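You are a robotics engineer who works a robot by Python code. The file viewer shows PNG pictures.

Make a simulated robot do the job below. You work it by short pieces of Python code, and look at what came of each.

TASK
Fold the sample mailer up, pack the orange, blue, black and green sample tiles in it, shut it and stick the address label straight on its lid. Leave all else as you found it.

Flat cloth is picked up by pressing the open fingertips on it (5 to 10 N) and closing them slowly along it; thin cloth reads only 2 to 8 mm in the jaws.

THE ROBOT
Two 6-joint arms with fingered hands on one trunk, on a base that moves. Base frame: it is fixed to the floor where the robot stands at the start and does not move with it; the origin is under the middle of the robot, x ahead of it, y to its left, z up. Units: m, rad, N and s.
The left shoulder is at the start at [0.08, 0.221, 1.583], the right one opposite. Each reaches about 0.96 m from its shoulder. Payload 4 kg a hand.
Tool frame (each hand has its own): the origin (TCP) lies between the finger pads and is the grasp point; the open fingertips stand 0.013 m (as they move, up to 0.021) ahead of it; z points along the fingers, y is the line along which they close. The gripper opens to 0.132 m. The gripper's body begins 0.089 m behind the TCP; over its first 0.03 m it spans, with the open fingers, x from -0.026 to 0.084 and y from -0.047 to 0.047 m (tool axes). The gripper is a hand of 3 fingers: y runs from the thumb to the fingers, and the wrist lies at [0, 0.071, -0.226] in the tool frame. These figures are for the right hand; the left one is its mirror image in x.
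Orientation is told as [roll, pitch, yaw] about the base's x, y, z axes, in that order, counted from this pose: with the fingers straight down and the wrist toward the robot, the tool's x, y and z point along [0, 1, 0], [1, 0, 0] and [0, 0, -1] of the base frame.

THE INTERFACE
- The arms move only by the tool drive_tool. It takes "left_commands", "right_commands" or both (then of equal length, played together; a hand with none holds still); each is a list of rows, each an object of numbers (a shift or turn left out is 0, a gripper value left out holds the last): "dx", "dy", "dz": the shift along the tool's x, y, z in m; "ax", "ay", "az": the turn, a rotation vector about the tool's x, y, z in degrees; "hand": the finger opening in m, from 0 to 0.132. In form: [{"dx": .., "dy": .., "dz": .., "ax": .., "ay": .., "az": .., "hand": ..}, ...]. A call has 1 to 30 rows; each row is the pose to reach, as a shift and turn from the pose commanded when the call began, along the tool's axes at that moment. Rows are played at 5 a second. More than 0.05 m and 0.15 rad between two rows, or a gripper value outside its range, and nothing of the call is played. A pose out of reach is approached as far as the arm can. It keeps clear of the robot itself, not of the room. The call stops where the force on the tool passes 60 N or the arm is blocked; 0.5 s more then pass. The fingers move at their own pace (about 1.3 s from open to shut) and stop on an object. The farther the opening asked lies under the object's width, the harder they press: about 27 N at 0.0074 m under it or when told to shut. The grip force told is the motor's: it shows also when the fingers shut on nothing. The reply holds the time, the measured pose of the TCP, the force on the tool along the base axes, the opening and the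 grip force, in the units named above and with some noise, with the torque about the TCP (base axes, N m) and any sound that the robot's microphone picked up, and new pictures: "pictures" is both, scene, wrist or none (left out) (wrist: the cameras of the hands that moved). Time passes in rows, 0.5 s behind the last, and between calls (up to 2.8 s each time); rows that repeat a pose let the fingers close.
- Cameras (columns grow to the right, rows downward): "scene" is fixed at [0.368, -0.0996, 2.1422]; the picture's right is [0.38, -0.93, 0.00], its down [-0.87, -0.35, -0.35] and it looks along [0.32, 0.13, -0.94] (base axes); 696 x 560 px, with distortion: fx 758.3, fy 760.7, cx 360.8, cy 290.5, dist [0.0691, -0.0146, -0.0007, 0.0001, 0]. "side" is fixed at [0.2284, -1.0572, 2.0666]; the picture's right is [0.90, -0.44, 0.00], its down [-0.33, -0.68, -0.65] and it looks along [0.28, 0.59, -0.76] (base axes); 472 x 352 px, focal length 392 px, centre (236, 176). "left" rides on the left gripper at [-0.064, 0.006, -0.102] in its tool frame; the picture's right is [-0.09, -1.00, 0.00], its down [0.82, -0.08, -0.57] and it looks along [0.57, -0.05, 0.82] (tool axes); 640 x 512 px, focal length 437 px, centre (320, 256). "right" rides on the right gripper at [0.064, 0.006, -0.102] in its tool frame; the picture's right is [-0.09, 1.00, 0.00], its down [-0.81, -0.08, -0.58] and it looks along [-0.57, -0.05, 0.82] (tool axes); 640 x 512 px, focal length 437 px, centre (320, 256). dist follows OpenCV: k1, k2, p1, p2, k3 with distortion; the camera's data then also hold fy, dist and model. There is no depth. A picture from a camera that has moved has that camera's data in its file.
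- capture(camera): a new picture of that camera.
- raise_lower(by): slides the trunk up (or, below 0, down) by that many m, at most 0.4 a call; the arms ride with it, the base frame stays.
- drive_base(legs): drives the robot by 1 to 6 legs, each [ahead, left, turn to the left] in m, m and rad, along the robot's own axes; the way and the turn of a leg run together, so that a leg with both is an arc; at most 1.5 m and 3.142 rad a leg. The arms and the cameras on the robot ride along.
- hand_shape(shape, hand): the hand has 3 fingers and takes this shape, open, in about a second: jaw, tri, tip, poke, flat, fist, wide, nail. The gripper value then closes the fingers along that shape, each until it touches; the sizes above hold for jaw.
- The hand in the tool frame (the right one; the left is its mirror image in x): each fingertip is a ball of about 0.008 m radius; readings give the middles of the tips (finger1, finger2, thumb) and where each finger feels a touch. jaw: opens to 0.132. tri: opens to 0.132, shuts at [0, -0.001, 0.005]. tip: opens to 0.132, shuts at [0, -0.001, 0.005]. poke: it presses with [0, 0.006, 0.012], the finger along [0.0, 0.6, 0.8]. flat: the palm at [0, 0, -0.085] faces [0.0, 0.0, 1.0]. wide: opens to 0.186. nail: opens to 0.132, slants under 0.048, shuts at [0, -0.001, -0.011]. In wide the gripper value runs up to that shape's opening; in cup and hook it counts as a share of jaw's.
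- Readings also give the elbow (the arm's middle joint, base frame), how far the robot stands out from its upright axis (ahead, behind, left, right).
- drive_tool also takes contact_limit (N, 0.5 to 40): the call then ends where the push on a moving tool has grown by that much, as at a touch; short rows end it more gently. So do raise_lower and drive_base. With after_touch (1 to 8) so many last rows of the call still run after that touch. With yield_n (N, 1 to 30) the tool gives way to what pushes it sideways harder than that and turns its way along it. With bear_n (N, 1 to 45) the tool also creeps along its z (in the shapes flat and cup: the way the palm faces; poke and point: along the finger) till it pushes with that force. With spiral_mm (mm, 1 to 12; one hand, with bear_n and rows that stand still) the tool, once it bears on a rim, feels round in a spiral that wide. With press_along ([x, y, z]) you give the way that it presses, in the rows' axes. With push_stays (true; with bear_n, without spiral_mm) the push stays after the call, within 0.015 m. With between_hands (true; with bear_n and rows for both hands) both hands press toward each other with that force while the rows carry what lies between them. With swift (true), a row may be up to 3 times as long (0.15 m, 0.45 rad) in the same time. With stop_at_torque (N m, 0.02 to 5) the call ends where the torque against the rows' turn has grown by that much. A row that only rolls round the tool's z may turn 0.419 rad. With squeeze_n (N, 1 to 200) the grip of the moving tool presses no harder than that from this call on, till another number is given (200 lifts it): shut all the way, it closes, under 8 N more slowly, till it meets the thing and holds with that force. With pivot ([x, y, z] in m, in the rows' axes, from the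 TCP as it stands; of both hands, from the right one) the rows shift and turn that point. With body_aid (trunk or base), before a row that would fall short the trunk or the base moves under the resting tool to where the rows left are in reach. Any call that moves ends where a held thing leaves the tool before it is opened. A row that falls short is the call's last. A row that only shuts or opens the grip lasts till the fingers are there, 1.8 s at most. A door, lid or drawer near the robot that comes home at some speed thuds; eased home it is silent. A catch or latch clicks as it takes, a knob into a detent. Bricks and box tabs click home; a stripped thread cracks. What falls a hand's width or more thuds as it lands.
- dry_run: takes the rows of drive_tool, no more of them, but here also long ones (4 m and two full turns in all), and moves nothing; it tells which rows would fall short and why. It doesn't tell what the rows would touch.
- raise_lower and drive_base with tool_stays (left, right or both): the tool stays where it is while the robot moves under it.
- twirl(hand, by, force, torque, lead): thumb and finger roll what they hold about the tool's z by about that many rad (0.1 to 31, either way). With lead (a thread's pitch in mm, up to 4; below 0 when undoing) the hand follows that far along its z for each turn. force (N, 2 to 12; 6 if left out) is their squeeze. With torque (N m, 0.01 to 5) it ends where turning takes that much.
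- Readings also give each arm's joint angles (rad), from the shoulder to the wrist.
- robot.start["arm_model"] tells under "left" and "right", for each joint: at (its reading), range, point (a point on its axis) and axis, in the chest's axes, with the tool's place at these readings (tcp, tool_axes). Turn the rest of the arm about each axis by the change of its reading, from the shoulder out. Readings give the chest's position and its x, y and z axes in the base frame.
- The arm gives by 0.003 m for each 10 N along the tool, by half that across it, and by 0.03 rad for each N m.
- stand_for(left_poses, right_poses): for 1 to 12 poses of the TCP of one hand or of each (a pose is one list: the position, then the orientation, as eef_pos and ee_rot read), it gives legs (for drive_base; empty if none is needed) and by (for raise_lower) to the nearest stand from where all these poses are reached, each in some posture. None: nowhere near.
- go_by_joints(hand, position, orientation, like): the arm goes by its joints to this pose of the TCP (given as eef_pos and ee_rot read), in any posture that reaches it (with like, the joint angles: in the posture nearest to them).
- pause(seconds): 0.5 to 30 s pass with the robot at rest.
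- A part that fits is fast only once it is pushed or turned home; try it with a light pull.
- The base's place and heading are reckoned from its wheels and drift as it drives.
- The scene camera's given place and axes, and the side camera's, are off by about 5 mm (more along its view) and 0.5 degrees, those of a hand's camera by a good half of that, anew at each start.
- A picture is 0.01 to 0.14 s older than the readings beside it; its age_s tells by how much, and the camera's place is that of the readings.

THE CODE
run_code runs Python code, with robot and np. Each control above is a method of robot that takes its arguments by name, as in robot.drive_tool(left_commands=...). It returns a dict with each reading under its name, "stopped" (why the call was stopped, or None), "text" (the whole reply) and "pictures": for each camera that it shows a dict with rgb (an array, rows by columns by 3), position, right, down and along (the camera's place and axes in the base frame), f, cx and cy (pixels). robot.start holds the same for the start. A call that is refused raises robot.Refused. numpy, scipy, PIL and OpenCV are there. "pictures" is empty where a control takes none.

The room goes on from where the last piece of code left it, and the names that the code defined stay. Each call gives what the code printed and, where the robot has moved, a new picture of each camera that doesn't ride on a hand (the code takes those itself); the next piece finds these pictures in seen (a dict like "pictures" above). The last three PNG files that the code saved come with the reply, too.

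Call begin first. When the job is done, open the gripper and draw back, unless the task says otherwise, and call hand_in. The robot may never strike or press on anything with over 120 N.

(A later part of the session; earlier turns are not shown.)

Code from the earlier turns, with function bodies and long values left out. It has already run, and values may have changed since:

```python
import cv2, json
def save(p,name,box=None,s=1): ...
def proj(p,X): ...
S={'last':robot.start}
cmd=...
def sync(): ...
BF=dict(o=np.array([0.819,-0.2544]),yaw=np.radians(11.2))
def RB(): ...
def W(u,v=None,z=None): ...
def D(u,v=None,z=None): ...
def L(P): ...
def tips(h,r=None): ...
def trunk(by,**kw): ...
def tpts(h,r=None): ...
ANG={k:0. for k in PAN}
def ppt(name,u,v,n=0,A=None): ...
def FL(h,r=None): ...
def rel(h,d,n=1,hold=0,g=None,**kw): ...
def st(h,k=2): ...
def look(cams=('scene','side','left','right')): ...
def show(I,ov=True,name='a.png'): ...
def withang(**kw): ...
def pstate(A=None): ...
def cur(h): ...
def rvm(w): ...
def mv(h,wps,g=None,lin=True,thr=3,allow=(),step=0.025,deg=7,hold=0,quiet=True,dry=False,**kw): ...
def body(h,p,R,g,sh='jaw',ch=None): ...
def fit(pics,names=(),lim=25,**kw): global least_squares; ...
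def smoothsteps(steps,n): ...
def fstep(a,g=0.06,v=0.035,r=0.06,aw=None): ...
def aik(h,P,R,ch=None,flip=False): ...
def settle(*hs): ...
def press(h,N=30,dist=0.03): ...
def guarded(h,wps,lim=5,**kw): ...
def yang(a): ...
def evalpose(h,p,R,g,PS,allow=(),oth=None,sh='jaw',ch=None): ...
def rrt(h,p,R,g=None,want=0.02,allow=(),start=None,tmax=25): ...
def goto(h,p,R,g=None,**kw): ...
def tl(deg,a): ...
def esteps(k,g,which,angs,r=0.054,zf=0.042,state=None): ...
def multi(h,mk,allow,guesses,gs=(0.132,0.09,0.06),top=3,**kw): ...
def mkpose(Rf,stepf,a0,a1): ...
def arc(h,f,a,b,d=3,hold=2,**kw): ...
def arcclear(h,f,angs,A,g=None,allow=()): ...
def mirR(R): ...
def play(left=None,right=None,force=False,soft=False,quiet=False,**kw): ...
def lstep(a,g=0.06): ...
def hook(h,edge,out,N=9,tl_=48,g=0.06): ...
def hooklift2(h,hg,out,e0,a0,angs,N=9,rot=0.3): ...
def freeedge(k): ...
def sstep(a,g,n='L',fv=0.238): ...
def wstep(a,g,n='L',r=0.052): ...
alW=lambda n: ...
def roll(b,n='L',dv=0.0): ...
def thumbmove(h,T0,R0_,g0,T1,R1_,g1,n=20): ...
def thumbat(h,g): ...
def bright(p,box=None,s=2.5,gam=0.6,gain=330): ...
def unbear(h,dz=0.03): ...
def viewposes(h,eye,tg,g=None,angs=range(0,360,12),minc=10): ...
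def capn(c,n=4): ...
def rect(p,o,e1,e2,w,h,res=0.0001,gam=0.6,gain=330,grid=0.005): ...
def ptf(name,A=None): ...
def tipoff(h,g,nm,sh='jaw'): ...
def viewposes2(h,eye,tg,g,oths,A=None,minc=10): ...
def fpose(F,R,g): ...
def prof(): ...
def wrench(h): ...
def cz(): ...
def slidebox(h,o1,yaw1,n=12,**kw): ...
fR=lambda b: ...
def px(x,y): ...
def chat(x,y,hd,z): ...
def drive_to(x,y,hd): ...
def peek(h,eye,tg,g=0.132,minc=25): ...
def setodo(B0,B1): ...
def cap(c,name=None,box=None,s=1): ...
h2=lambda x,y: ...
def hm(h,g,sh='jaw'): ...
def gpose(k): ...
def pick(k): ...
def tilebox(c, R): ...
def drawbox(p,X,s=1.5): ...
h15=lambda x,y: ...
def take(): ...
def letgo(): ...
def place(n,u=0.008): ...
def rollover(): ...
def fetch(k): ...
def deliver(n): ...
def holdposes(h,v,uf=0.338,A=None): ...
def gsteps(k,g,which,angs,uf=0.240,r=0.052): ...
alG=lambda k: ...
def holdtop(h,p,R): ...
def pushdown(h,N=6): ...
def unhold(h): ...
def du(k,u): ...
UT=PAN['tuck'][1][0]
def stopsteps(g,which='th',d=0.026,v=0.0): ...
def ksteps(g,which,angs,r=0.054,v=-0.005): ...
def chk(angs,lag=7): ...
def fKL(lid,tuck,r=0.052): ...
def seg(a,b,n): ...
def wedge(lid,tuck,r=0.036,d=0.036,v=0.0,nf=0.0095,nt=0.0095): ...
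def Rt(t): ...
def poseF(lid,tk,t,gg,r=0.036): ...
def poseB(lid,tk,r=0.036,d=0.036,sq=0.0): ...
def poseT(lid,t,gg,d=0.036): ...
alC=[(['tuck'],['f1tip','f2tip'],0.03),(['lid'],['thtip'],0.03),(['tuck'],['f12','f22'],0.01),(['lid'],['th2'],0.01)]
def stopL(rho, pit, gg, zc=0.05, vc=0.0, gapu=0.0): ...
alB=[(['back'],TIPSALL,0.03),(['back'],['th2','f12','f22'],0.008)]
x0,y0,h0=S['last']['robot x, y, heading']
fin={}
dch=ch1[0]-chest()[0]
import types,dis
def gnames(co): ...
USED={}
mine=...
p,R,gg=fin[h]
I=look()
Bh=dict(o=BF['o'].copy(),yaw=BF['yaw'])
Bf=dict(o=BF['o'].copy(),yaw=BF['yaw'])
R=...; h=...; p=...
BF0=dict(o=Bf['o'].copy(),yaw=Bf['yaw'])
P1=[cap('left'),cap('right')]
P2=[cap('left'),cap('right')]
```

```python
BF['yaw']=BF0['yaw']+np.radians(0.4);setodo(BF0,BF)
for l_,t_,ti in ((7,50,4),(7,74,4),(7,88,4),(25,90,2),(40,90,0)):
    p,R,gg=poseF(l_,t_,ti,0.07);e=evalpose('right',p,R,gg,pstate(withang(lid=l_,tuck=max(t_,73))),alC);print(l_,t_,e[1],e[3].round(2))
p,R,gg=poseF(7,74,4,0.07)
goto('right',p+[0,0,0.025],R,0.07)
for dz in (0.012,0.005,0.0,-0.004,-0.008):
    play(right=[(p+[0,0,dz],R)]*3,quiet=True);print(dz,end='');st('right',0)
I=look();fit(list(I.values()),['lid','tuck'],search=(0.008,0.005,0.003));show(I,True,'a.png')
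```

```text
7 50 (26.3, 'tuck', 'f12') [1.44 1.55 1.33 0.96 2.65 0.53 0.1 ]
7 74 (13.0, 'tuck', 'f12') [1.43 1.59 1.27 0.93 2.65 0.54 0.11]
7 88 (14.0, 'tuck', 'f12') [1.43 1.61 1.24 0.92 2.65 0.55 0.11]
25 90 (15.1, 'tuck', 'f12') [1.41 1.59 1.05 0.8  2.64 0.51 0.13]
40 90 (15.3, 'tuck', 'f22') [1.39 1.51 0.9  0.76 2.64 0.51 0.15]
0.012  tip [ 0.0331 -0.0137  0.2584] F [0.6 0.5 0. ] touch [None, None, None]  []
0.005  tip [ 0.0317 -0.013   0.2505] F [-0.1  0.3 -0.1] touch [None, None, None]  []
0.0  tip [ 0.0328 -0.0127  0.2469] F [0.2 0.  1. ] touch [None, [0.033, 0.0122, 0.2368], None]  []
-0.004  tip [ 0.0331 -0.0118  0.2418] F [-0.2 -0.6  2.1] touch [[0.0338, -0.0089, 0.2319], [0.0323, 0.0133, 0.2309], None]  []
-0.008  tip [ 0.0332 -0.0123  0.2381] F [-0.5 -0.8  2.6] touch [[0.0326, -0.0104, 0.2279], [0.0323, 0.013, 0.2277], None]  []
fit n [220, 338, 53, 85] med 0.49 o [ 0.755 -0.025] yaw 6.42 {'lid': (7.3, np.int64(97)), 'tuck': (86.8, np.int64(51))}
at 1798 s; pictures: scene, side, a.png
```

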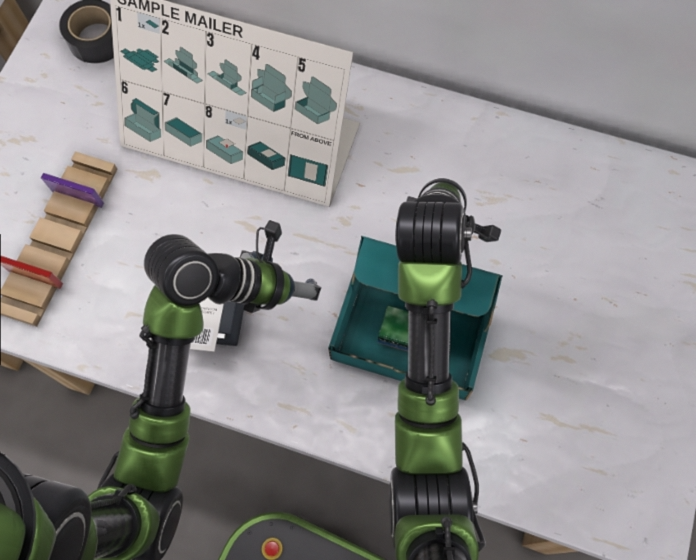

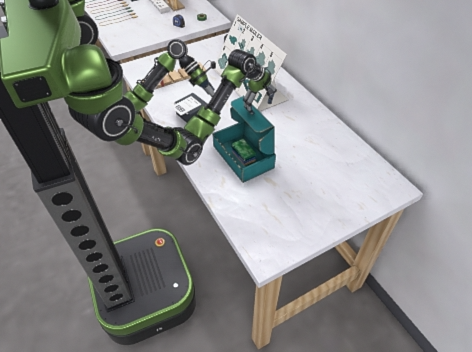

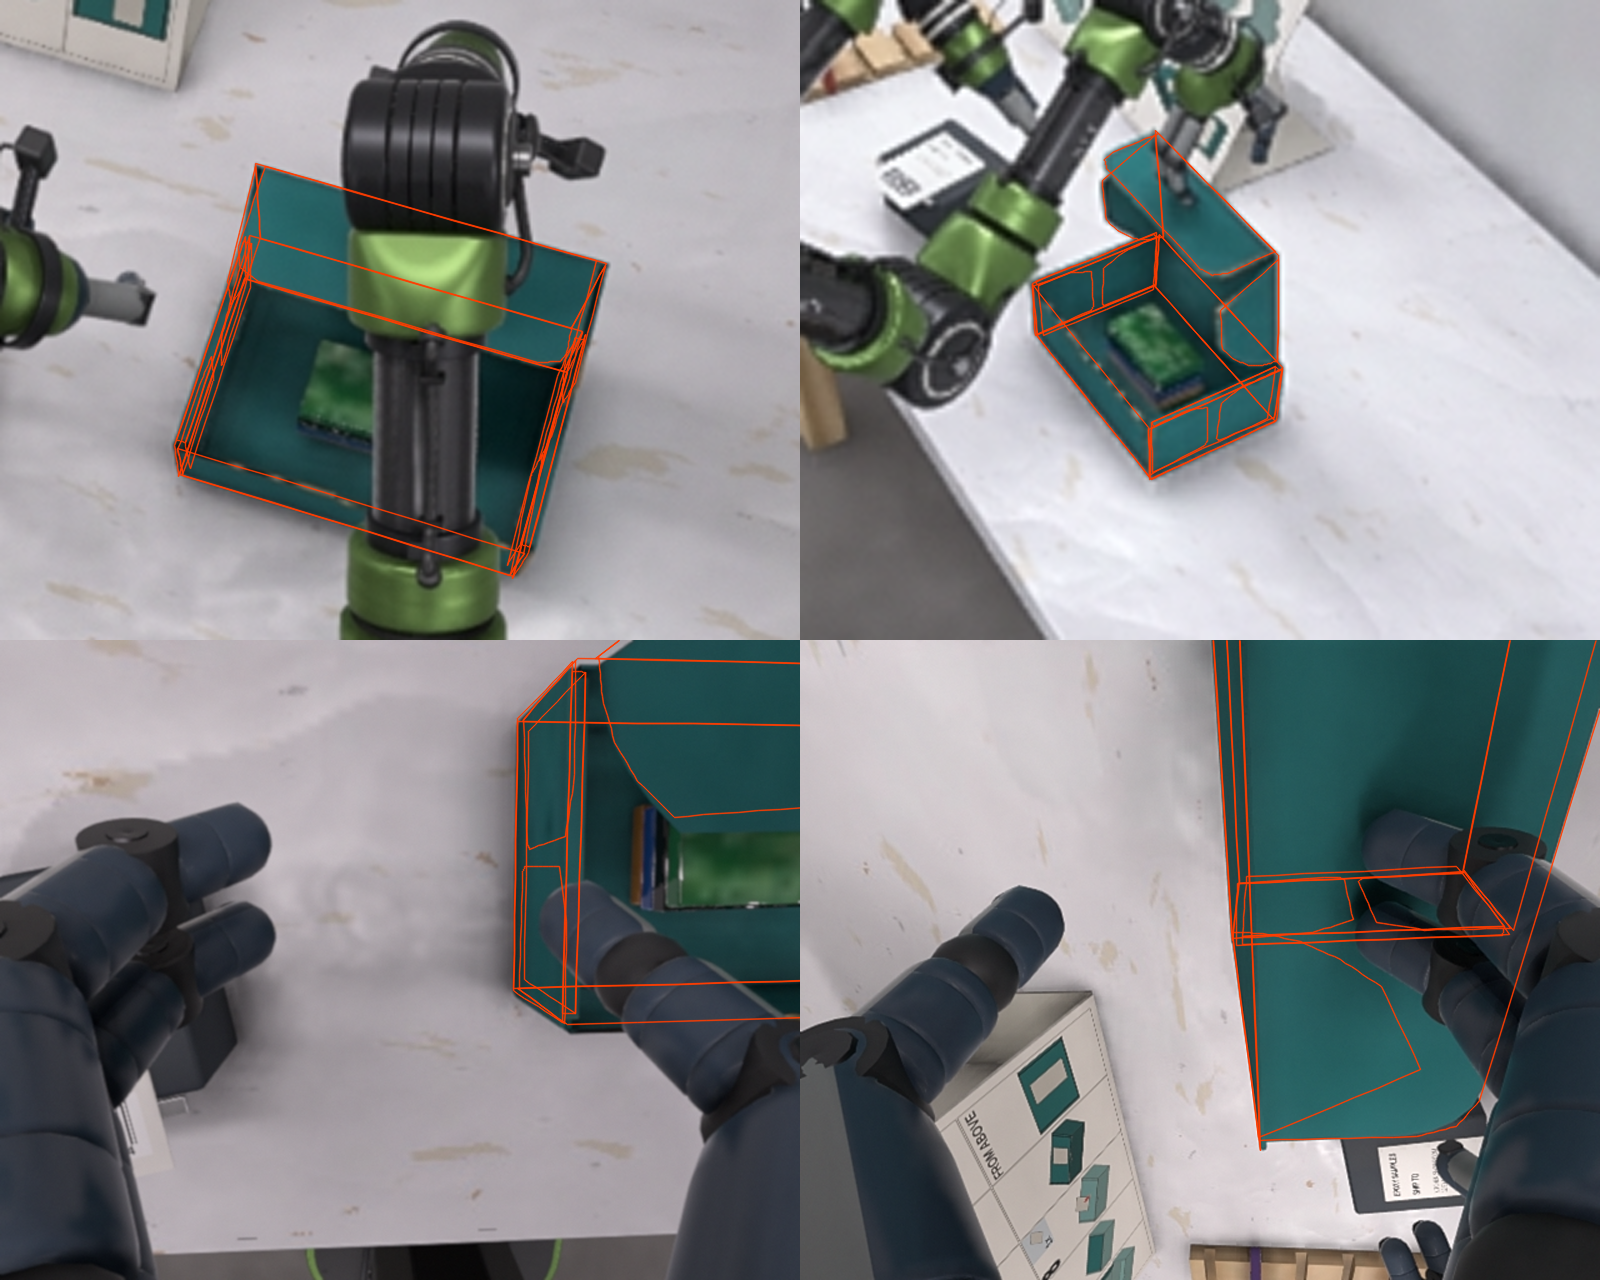

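```python
BF['o']=np.array([0.7542,-0.0248])
def pathF(a,b,n,hold=2):
    ps=[poseF(*(np.array(a)+(np.array(b)-np.array(a))*(i+1)/n))[:2] for i in range(n)];return play(right=ps+[ps[-1]]*hold,quiet=True)
way=[(7.3,88,4,0.07),(8,94,4,0.07),(16,94,3,0.07),(24,94,2,0.07)]
for a,b in zip(way,way[1:]):
    pathF(a,b,5);print(b,end='');st('right',0)
ANG['lid']=23;ANG['tuck']=92
I=look();fit(list(I.values()),['lid','tuck'],search=(0.012,0.008,0.005,0.003));show(I,True,'a.png')
```

```text
(8, 94, 4, 0.07)  tip [ 0.027  -0.0112  0.2335] F [-0.6 -1.   3.5] touch [None, [0.0259, 0.0132, 0.222], None]  []
(16, 94, 3, 0.07)  tip [ 0.0051 -0.0124  0.2247] F [-0.  -0.1  2.5] touch [None, [0.0047, 0.0093, 0.214], None]  []
(24, 94, 2, 0.07)  tip [-0.0141 -0.0141  0.2121] F [-0.2  0.6  2.9] touch [[-0.0157, -0.0125, 0.2023], [-0.015, 0.0092, 0.2031], None]  []
fit n [287, 334, 94, 85] med 0.59 o [ 0.7528 -0.0257] yaw 7.25 {'lid': (24.3, np.int64(157)), 'tuck': (91.0, np.int64(54))}
at 1802 s; pictures: scene, side, a.png
```

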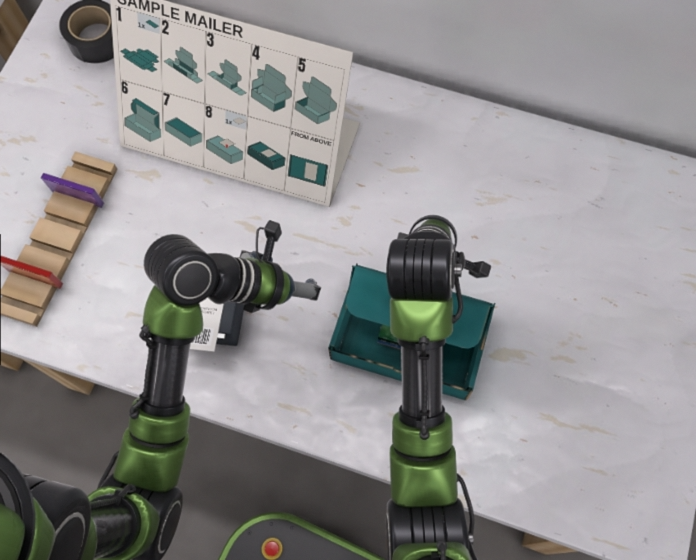

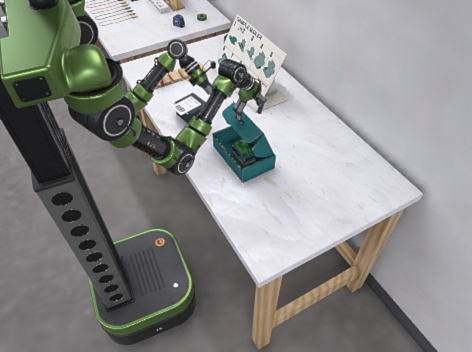

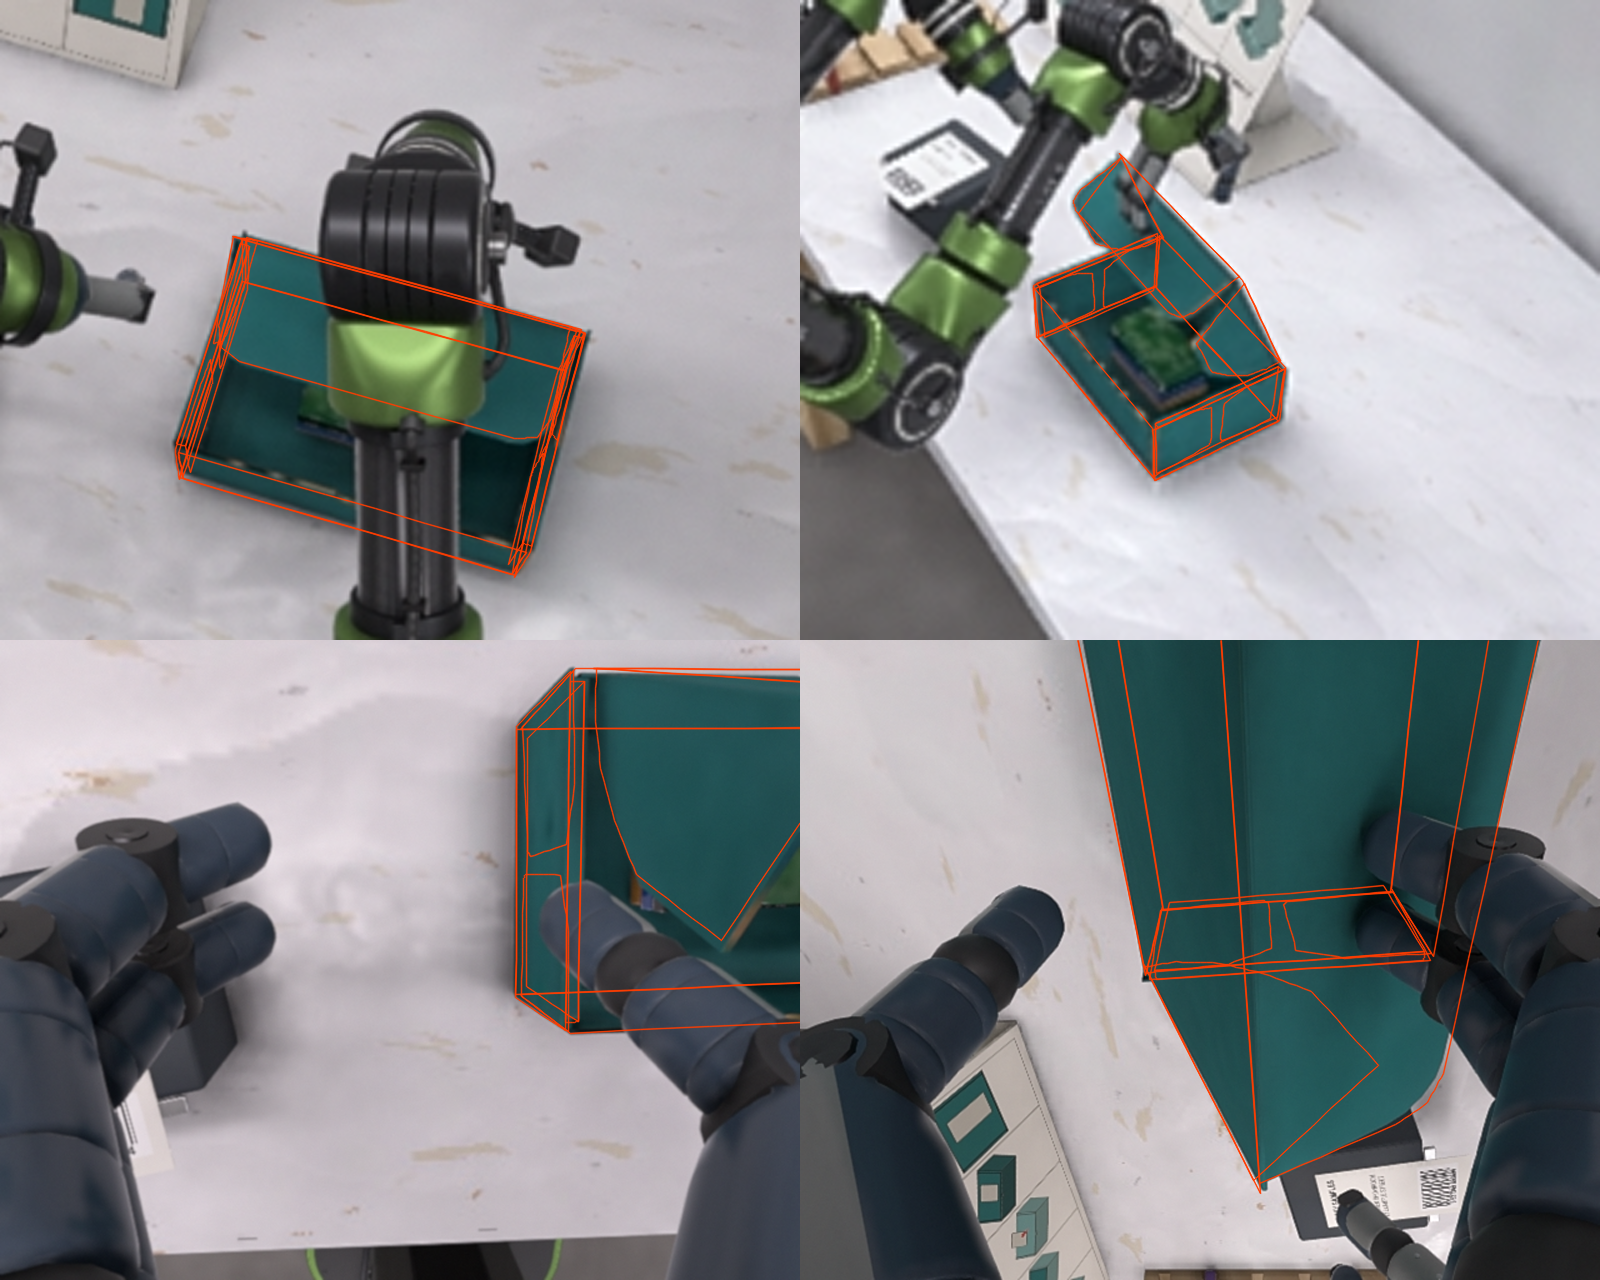

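```python
BF['o']=np.array([0.7538,-0.0252]);BF['yaw']=np.radians(6.6)
way=[(24,94,2,0.07),(33,94,1,0.07),(42,94,0,0.07)]
for a,b in zip(way,way[1:]):
    pathF(a,b,5);print(b,end='');st('right',0)
ANG['lid']=41;ANG['tuck']=92
I=look();fit(list(I.values()),['lid','tuck','back'],search=(0.008,0.005,0.003));show(I,True,'a.png')
q_=capn('side',6);c_=proj(q_,W(0,0,0.08))[0].astype(int);save(q_,'b.png',(c_[0]-55,c_[1]-50,c_[0]+55,c_[1]+50),8)
```

```text
(33, 94, 1, 0.07)  tip [-0.0334 -0.0117  0.1963] F [-0.7  0.2  2.8] touch [[-0.0315, -0.0115, 0.1872], [-0.0288, 0.0114, 0.19], None]  []
(42, 94, 0, 0.07)  tip [-0.0533 -0.013   0.1774] F [-0.8  0.3  2.9] touch [[-0.0469, -0.0131, 0.1722], [-0.0489, 0.0096, 0.1715], None]  []
fit n [215, 328, 72, 75] med 0.5 o [ 0.7537 -0.0253] yaw 7.0 {'lid': (37.2, np.int64(109)), 'tuck': (94.9, np.int64(28)), 'back': (88.9, np.int64(76))}
at 1806 s; pictures: scene, side, a.png, b.png
```

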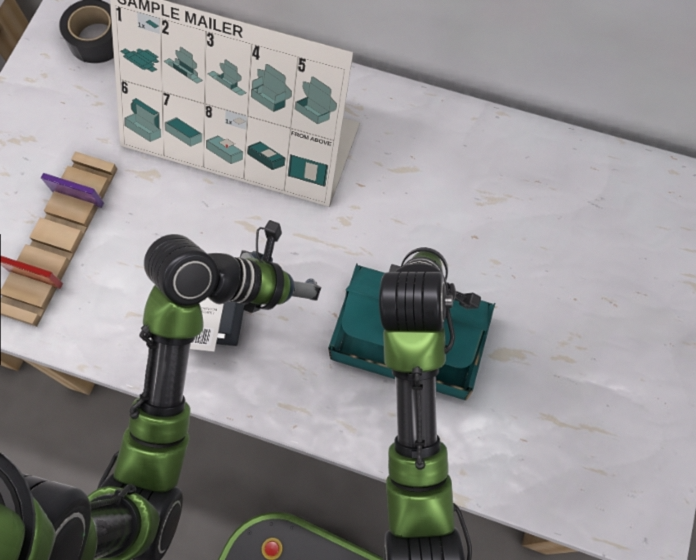

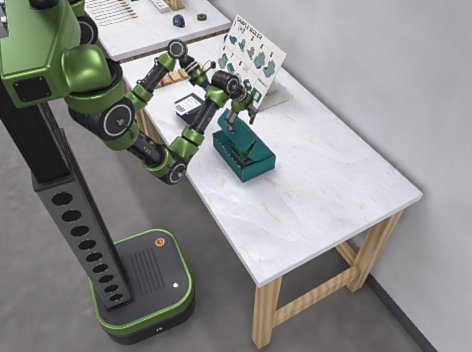

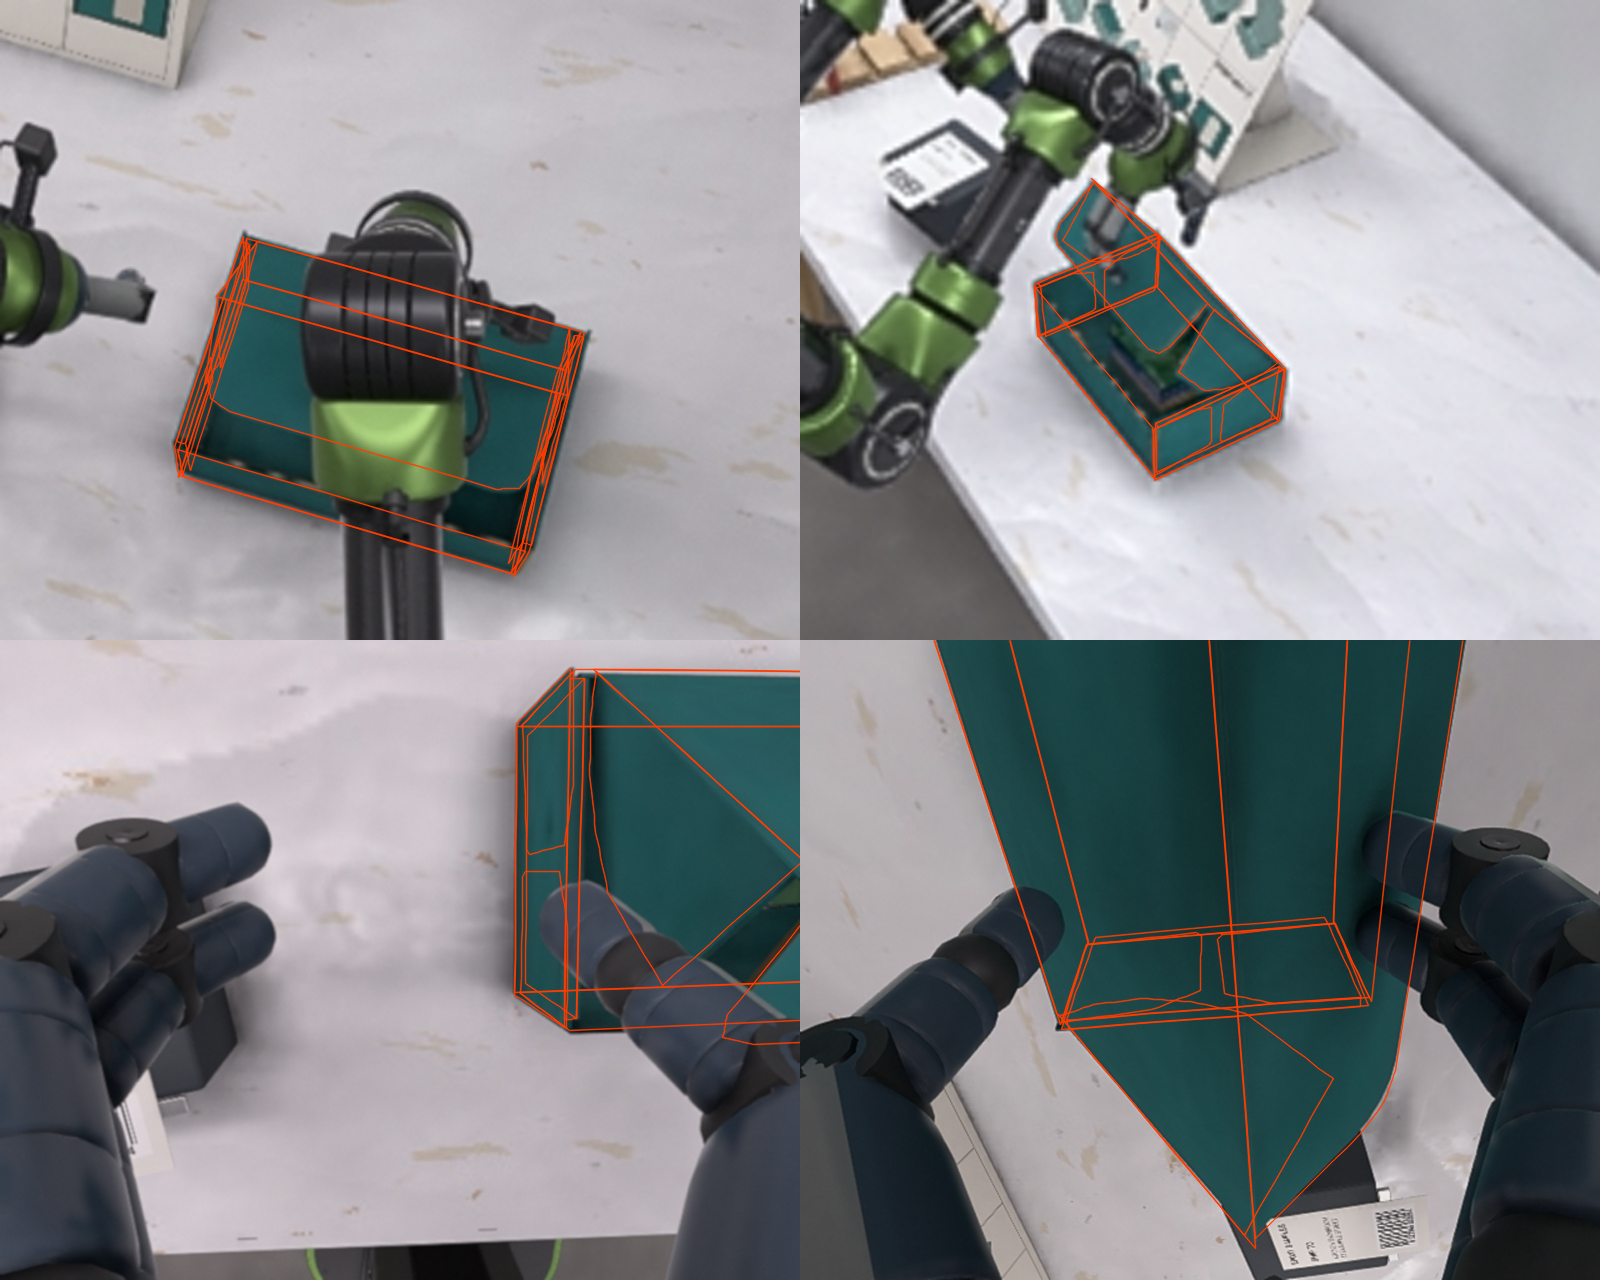

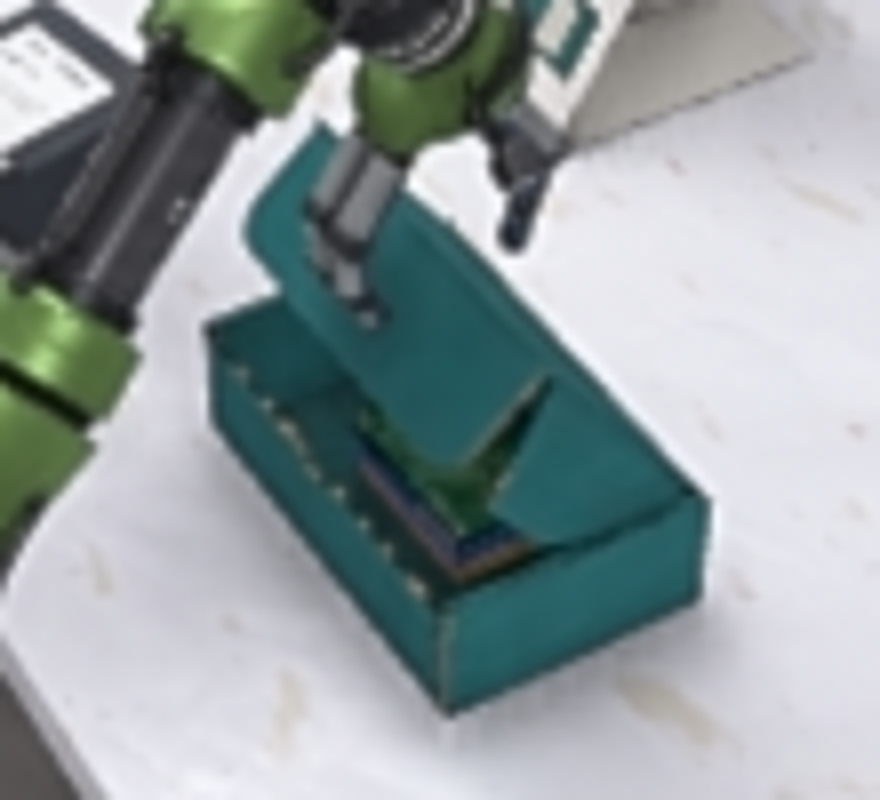

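```python
def onp(k,P,A=None):
    R_,t_=ptf(k,A);return R_.T@(np.array(P)-t_)
tp=tips('right');Fm=(tp[0]+tp[1])/2;print('finger on tuck',(onp('tuck',Fm)-[UT,0,0]).round(4),'thumb on lid',(onp('lid',tp[2])-[UT,0,0]).round(4))
r_=onp('tuck',Fm)[0]-UT
for l_,t_,rr in ((37.2,95,r_),(40,93,0.04),(48,92,0.038),(55,92,0.038)):
    p,R,gg=poseB(l_,t_,r=rr,d=0.034);print(l_,L(p).round(4),(R[:,2]@RB()).round(2),round(gg,4),evalpose('right',p,R,gg,pstate(withang(lid=l_,tuck=t_)),alC)[1::2])
print(L(cmd['right'][0]))
```

```text
finger on tuck [ 0.0462 -0.0005 -0.0103] thumb on lid [-0.0447 -0.0019 -0.0238]
37.2 [-0.0186 -0.      0.1811] [ 0.02 -0.   -1.  ] 0.052 ((14.4, 'lid', 'th2'), array([1.3823, 1.4541, 0.8075, 0.7041, 2.6373, 0.5275, 0.1487]))
40 [-0.0212  0.      0.1792] [-0.01 -0.   -1.  ] 0.0481 ((14.7, 'lid', 'th2'), array([1.3859, 1.4652, 0.8269, 0.7192, 2.6487, 0.5006, 0.146 ]))
48 [-0.0338 -0.      0.1655] [ 0.09  0.   -1.  ] 0.0469 ((14.7, 'lid', 'th2'), array([1.3565, 1.3562, 0.6469, 0.6358, 2.5962, 0.6235, 0.1804]))
55 [-0.0437 -0.      0.1514] [ 0.22 -0.   -0.98] 0.0469 ((14.7, 'lid', 'th2'), array([1.3231, 1.245 , 0.4925, 0.5776, 2.5241, 0.7806, 0.2367]))
[-0.0062  0.0001  0.1807]
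at 1806 s; pictures: none, as the robot has not moved
```

```python
RR_=0.042;DD_=0.034
def pB(l_,t_): return poseB(l_,t_,r=RR_,d=DD_)
p,R,gg=pB(39,94);print(gg)
p0_,R0_=cmd['right']
ps=[(p0_+(p-p0_)*s_,rvm(cv2.Rodrigues(R@R0_.T)[0].ravel()*s_)@R0_,0.07+(0.049-0.07)*s_) for s_ in (0.2,0.4,0.6,0.8,1,1,1)]
play(right=ps,quiet=True,soft=True);st('right',0);print(S['last']['right_finger_gap'],S['last']['right_grip_force'])
def pathB(a,b,n,hold=2,**kw):
    ps=[pB(*(np.array(a)+(np.array(b)-np.array(a))*(i+1)/n))[:2] for i in range(n)];r=play(right=ps+[ps[-1]]*hold,quiet=True,soft=True,**kw)
    print(b,end='');st('right',0);print('    gap',r['right_finger_gap'],r['right_grip_force'],'left',FL('left'));return r
pathB((39,94),(45,94),4);pathB((45,94),(51,94),4)
ANG['lid']=51;ANG['tuck']=94
I=look();fit(list(I.values()),['lid','tuck'],search=(0.008,0.005,0.003));show(I,True,'a.png')
q_=capn('side',6);c_=proj(q_,W(0,0,0.08))[0].astype(int);save(q_,'b.png',(c_[0]-55,c_[1]-50,c_[0]+55,c_[1]+50),8)
```

```text
0.049187491565241145
  tip [-0.0532 -0.0135  0.1768] F [0.9 0.1 1.5] touch [[-0.0505, -0.0145, 0.1698], None, [0.0032, -0.0012, 0.1736]]  []
0.0469 1.2
(45, 94)  tip [-0.0604 -0.012   0.1617] F [-0.6 -0.7  2.6] touch [[-0.0586, -0.0129, 0.155], [-0.0563, 0.0111, 0.1563], [-0.0031, -0.0001, 0.1636]]  []
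    gap 0.0486 0.5 left [0.3 0.1 0.2]
(51, 94)  tip [-0.0706 -0.0107  0.1467] F [-0.4 -1.2  2.5] touch [[-0.0678, -0.0124, 0.14], [-0.0658, 0.0126, 0.1415], [-0.0128, 0.0016, 0.1547]]  []
    gap 0.0487 0.4 left [ 0.  -0.4  0.2]
fit n [219, 239, 75, 70] med 0.51 o [ 0.7543 -0.0251] yaw 7.11 {'lid': (50.7, np.int64(105)), 'tuck': (91.2, np.int64(14))}
at 1810 s; pictures: scene, side, a.png, b.png
```

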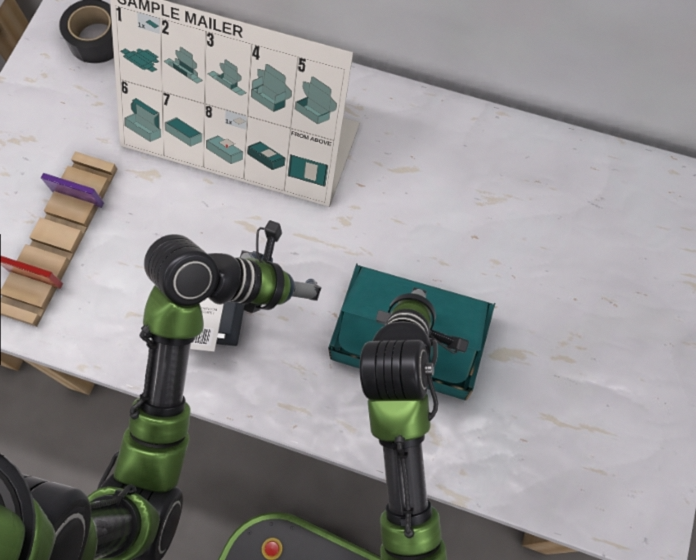

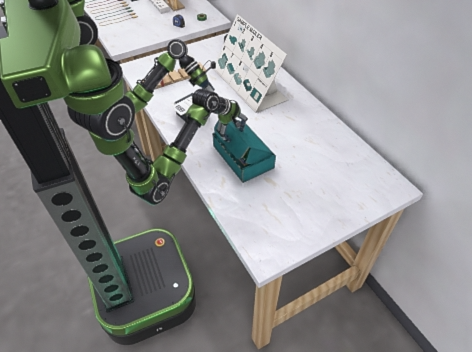

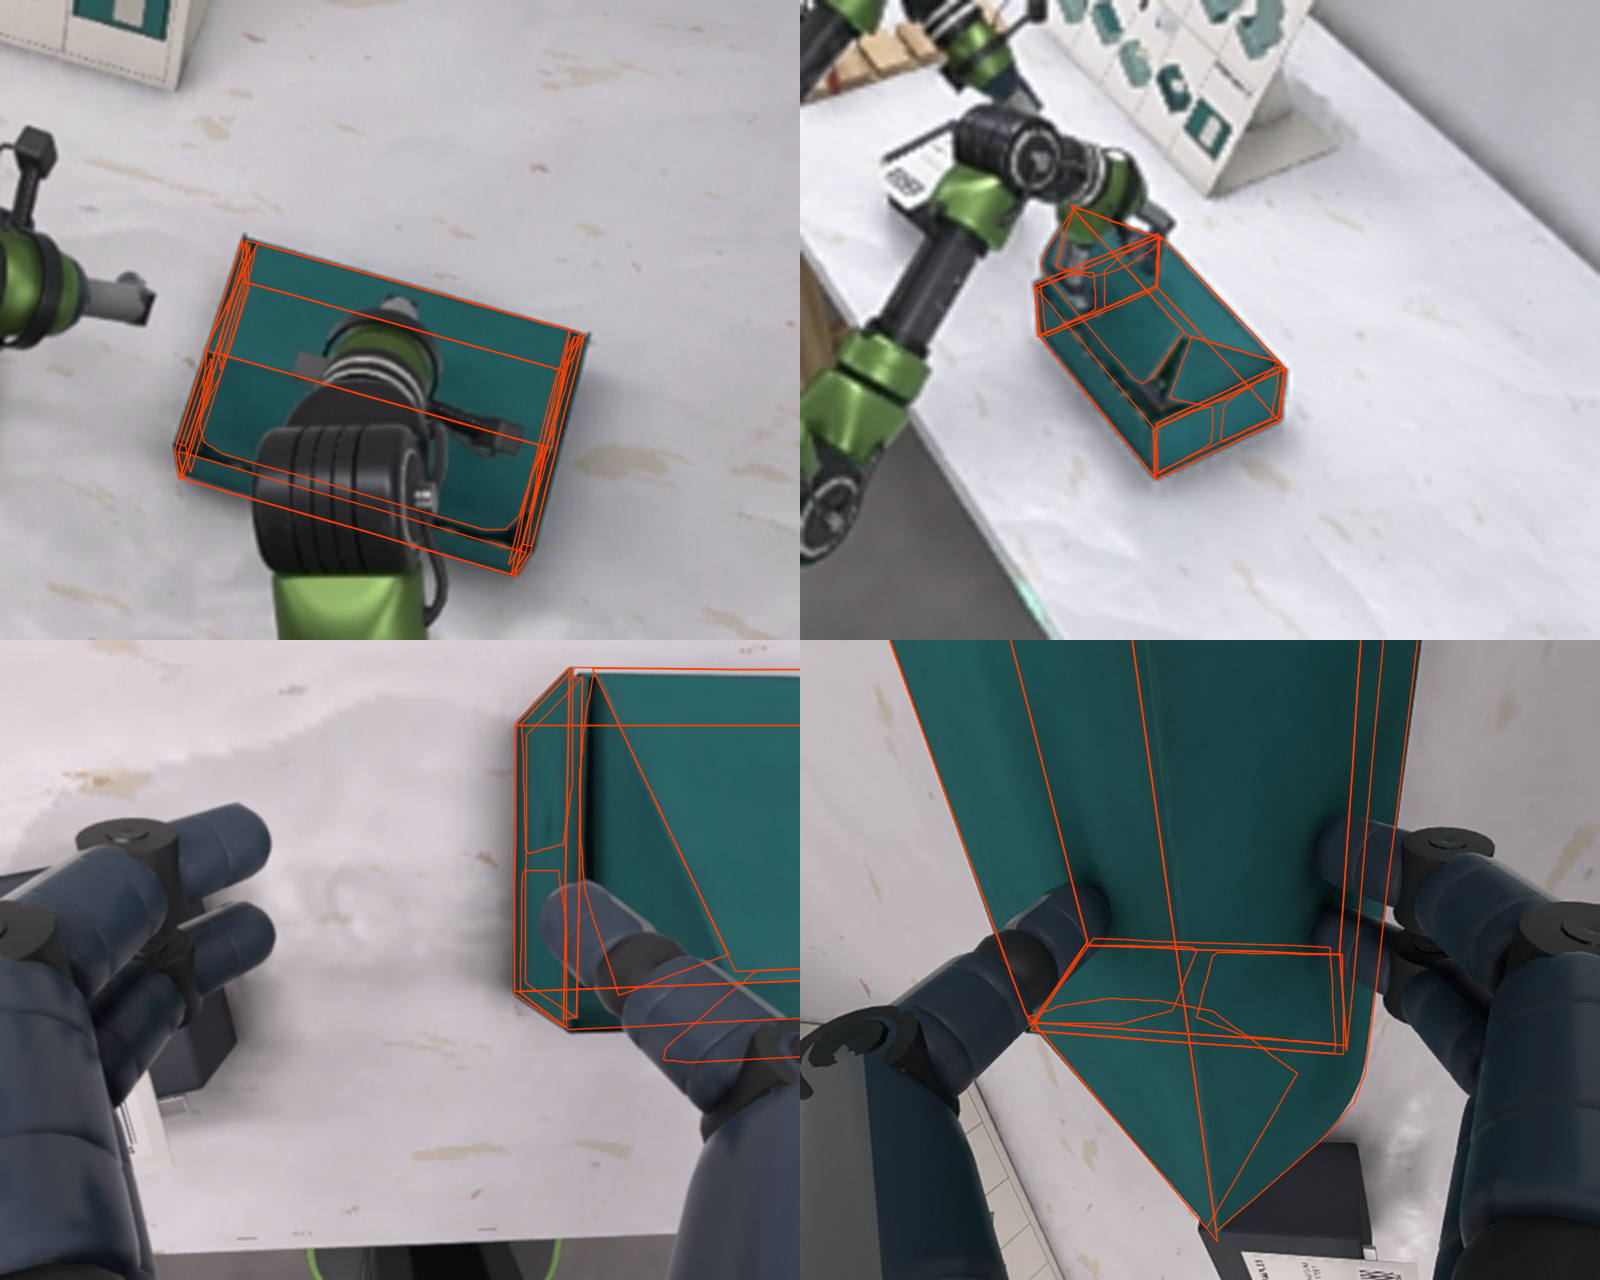

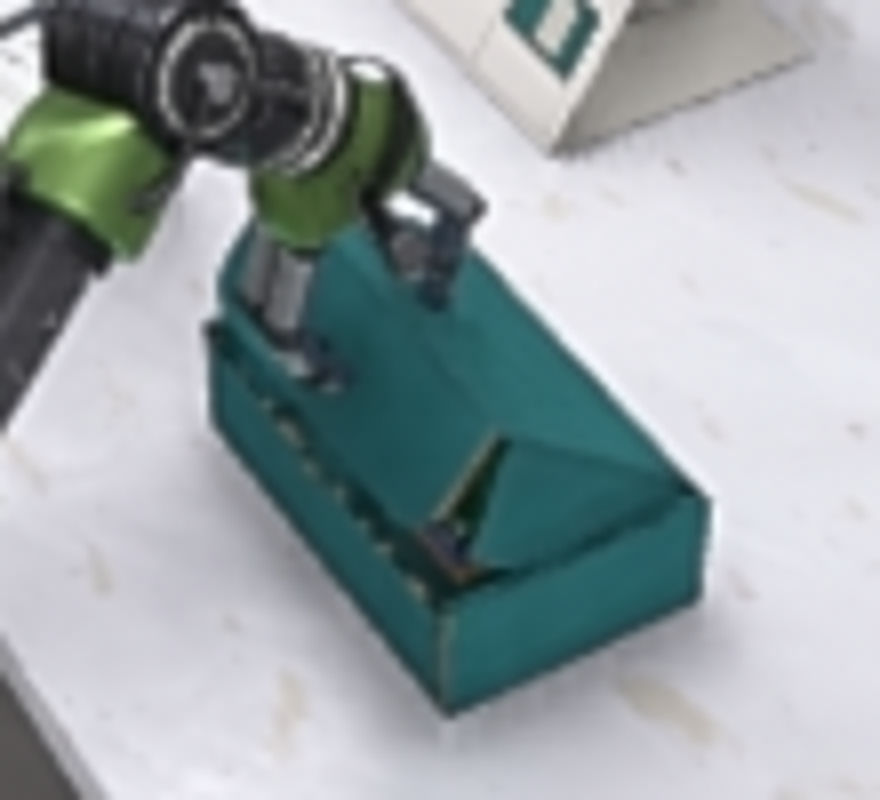

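```python
oth=body('right',*cur('right'))[:2]
best=None
for rho,pit in ((0,0),(0,5),(5,3),(5,7),(10,5),(10,0)):
    p,R,f_,t_=stopL(rho,pit,0.06,zc=0.06,gapu=0.003)
    e=evalpose('left',p,R,0.06,pstate(),alB,oth);e2=evalpose('left',p+D(0.014,0,0),R,0.06,pstate(),(),oth)
    print(rho,pit,f_,t_,e[1],e[3].min().round(2),'|',e2[1],e2[3].min().round(2))
```

```text
0 0 [0.09  0.039 0.06 ] [ 0.09  -0.039  0.06 ] (2.3, 'lid', 'th2') 0.55 | (16.1, 'back', 'th2') 0.41
0 5 [0.09  0.039 0.06 ] [ 0.09  -0.039  0.06 ] (3.8, 'lid', 'th2') 0.33 | (17.5, 'back', 'th2') 0.19
5 3 [0.09  0.039 0.056] [ 0.09  -0.039  0.064] (3.3, 'lid', 'th2') 0.42 | (17.3, 'back', 'th2') 0.28
5 7 [0.09  0.039 0.057] [ 0.09  -0.039  0.063] (4.3, 'lid', 'th2') 0.24 | (17.7, 'back', 'th2') 0.1
10 5 [0.09  0.038 0.053] [ 0.09  -0.038  0.067] (3.7, 'lid', 'th2') 0.31 | (17.5, 'back', 'th2') 0.17
10 0 [0.09  0.038 0.053] [ 0.09  -0.038  0.067] (2.8, 'lid', 'th2') 0.53 | (16.8, 'back', 'th2') 0.39
at 1810 s; pictures: none, as the robot has not moved
```

```python
p,R,f_,t_=stopL(0,2,0.06,zc=0.06,gapu=0.003);pSL,RSL=p,R
goto('left',p+D(0.014,0,0.05),R,0.06)
mv('left',[(p+D(0.014,0,0),R),(p+D(0.003,0,0),R)],allow=alB,step=0.01,hold=1,thr=1)
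st('left')
for i in range(7):
    rel('left',[-0.0012,0,0],1,1)
    if any(t is not None for t in tpts('left')): break
st('left');st('right',0)
I=look();show(I,True,'a.png')
```

```text
tip [ 0.0957 -0.0396  0.0587] F [-0.1 -0.1 -0.4] touch [None, None, None]  []
  tip [ 0.087  -0.04    0.0596] F [-0.1 -0.5 -1.1] touch [None, None, [0.0755, -0.0475, 0.0802]]  []
  tip [-0.0731 -0.011   0.147 ] F [-1.8  0.5  1.4] touch [[-0.0682, -0.0123, 0.1406], [-0.0663, 0.0119, 0.1413], [-0.0147, 0.0011, 0.1546]]  []
at 1821 s; pictures: scene, side, a.png
```

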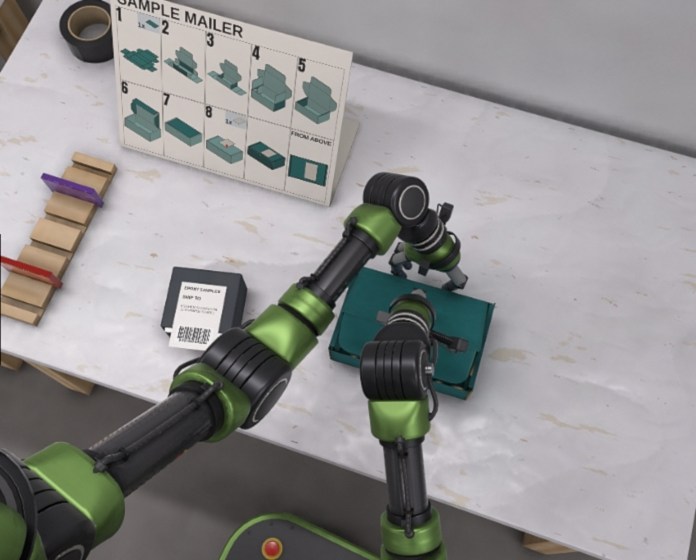

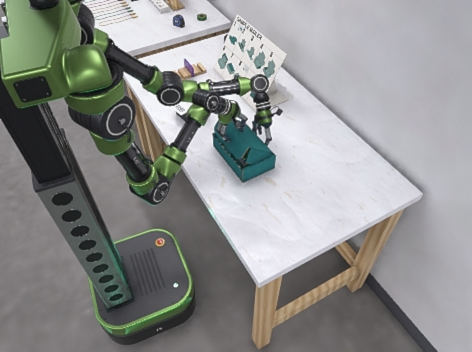

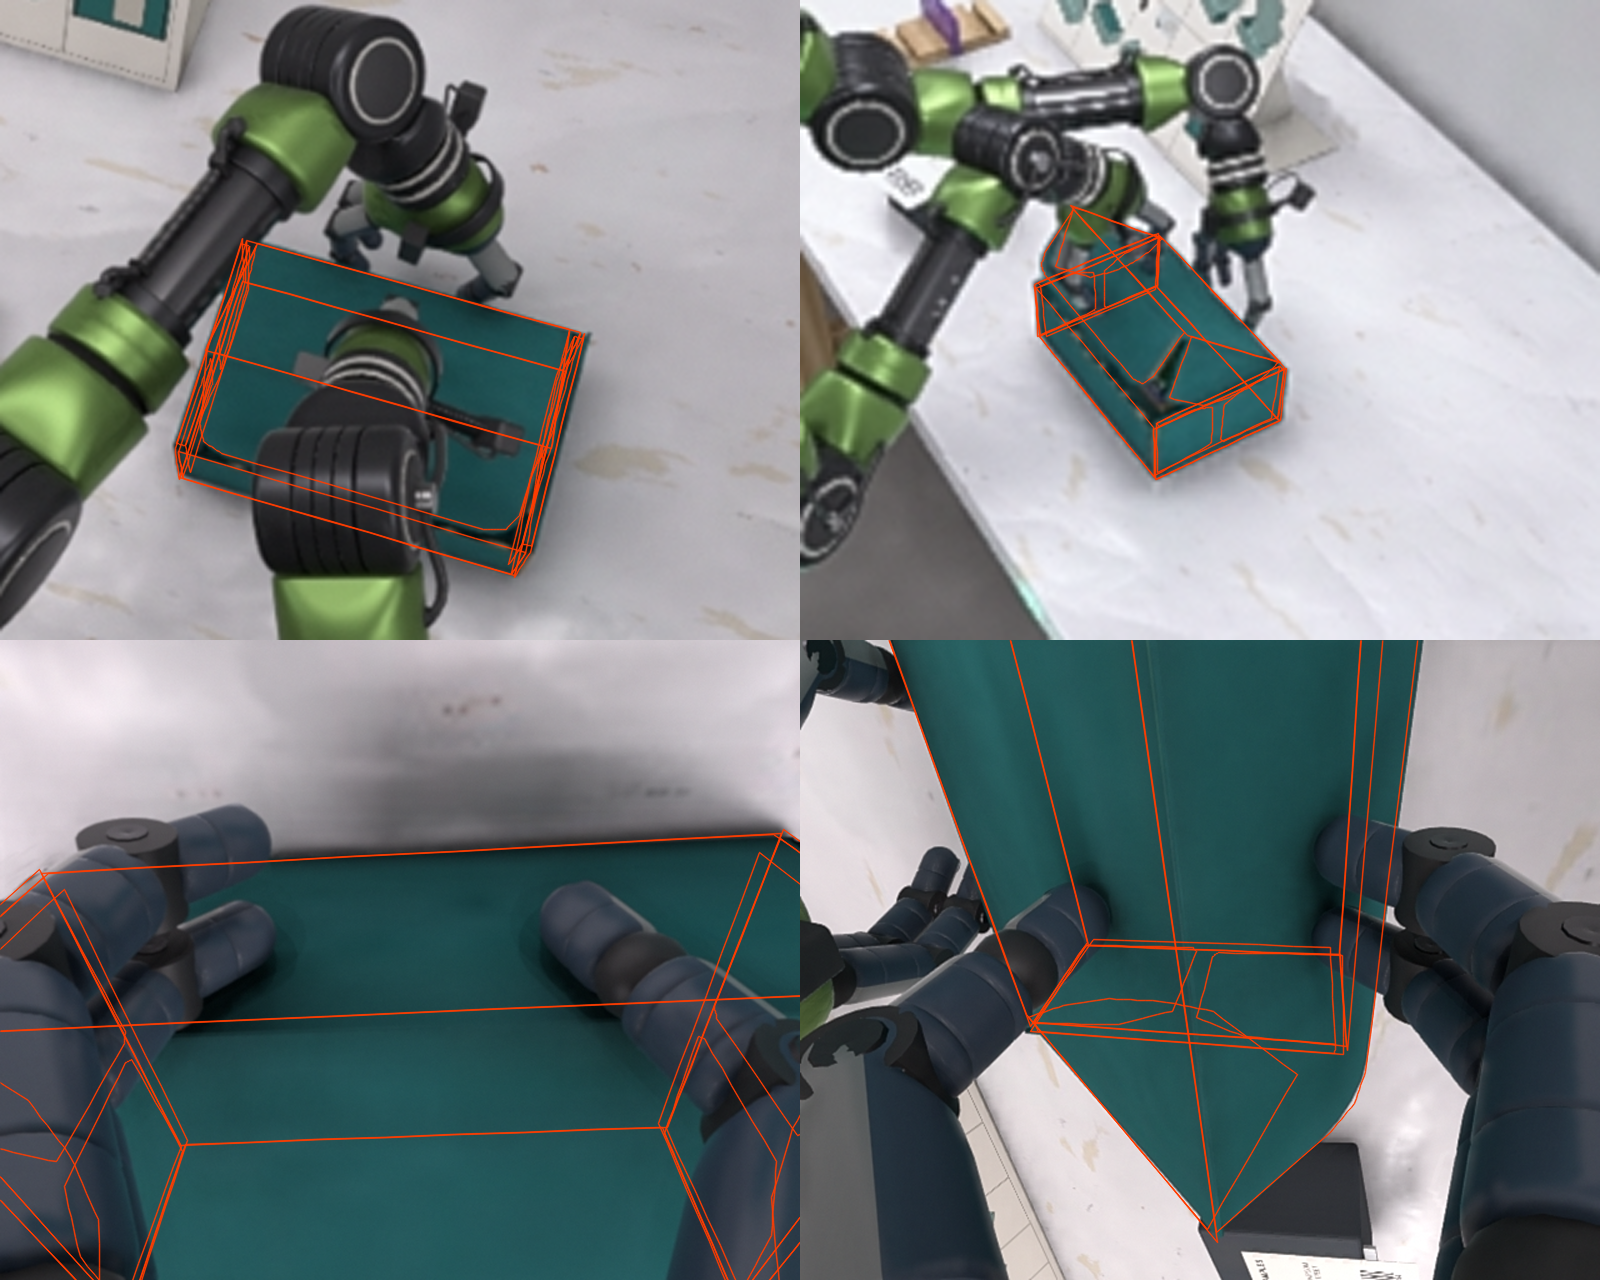

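```python
ANG['lid']-=90-ANG['back'];ANG['back']=90
tp=tips('right');Fm=(tp[0]+tp[1])/2;print('finger on tuck',(onp('tuck',Fm)-[UT,0,0]).round(4),'thumb on lid',(onp('lid',tp[2])-[UT,0,0]).round(4))
RR_=0.041;DD_=0.034
a,b=np.array([50,94.]),np.array([53,112.]);ps=[]
for s_ in np.linspace(0,1,7)[1:]:
    p,R,gg=pB(*(a+(b-a)*s_));ps.append((p,R))
gE=pB(*b)[2]-0.001;print(gE)
ps=[x+(0.049 if i<1 else 0.045 if i<3 else gE,) for i,x in enumerate(ps)]
r=play(right=ps+[ps[-1]]*2,quiet=True,soft=True);st('right',0);st('left');print(r['right_finger_gap'],r['right_grip_force'])
ANG['lid']=53;ANG['tuck']=108
I=look();fit(list(I.values()),['lid','tuck'],search=(0.008,0.005,0.003));show(I,True,'a.png')
print('tip',ppt('tuck',0.3739,0,0).round(4))
tp=tips('right');Fm=(tp[0]+tp[1])/2;print('finger on tuck',(onp('tuck',Fm)-[UT,0,0]).round(4),'thumb on lid',(onp('lid',tp[2])-[UT,0,0]).round(4))
q_=capn('side',6);c_=proj(q_,W(0,0,0.08))[0].astype(int);save(q_,'b.png',(c_[0]-55,c_[1]-50,c_[0]+55,c_[1]+50),8)
```

```text
finger on tuck [ 0.0438  0.0006 -0.0086] thumb on lid [-0.0317  0.0006 -0.0083]
0.04018232748368834
  tip [-0.0649 -0.0136  0.1316] F [-2.4  0.7  2.6] touch [[-0.0601, -0.0147, 0.1284], [-0.0586, 0.0092, 0.1301], [-0.0209, -0.0019, 0.1492]]  []
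  tip [ 0.0856 -0.0404  0.06  ] F [ 0.6  0.1 -0.1] touch [None, None, [0.0765, -0.047, 0.0796]]  []
0.0386 1.4
fit n [205, 260, 64] med 0.51 o [ 0.7562 -0.027 ] yaw 6.72 {'lid': (53.0, np.int64(85)), 'tuck': (106.3, np.int64(3))}
tip [-0.0696  0.      0.1015]
finger on tuck [ 0.0416 -0.0003 -0.0083] thumb on lid [-0.0284 -0.0009 -0.0066]
at 1823 s; pictures: scene, side, a.png, b.png
```

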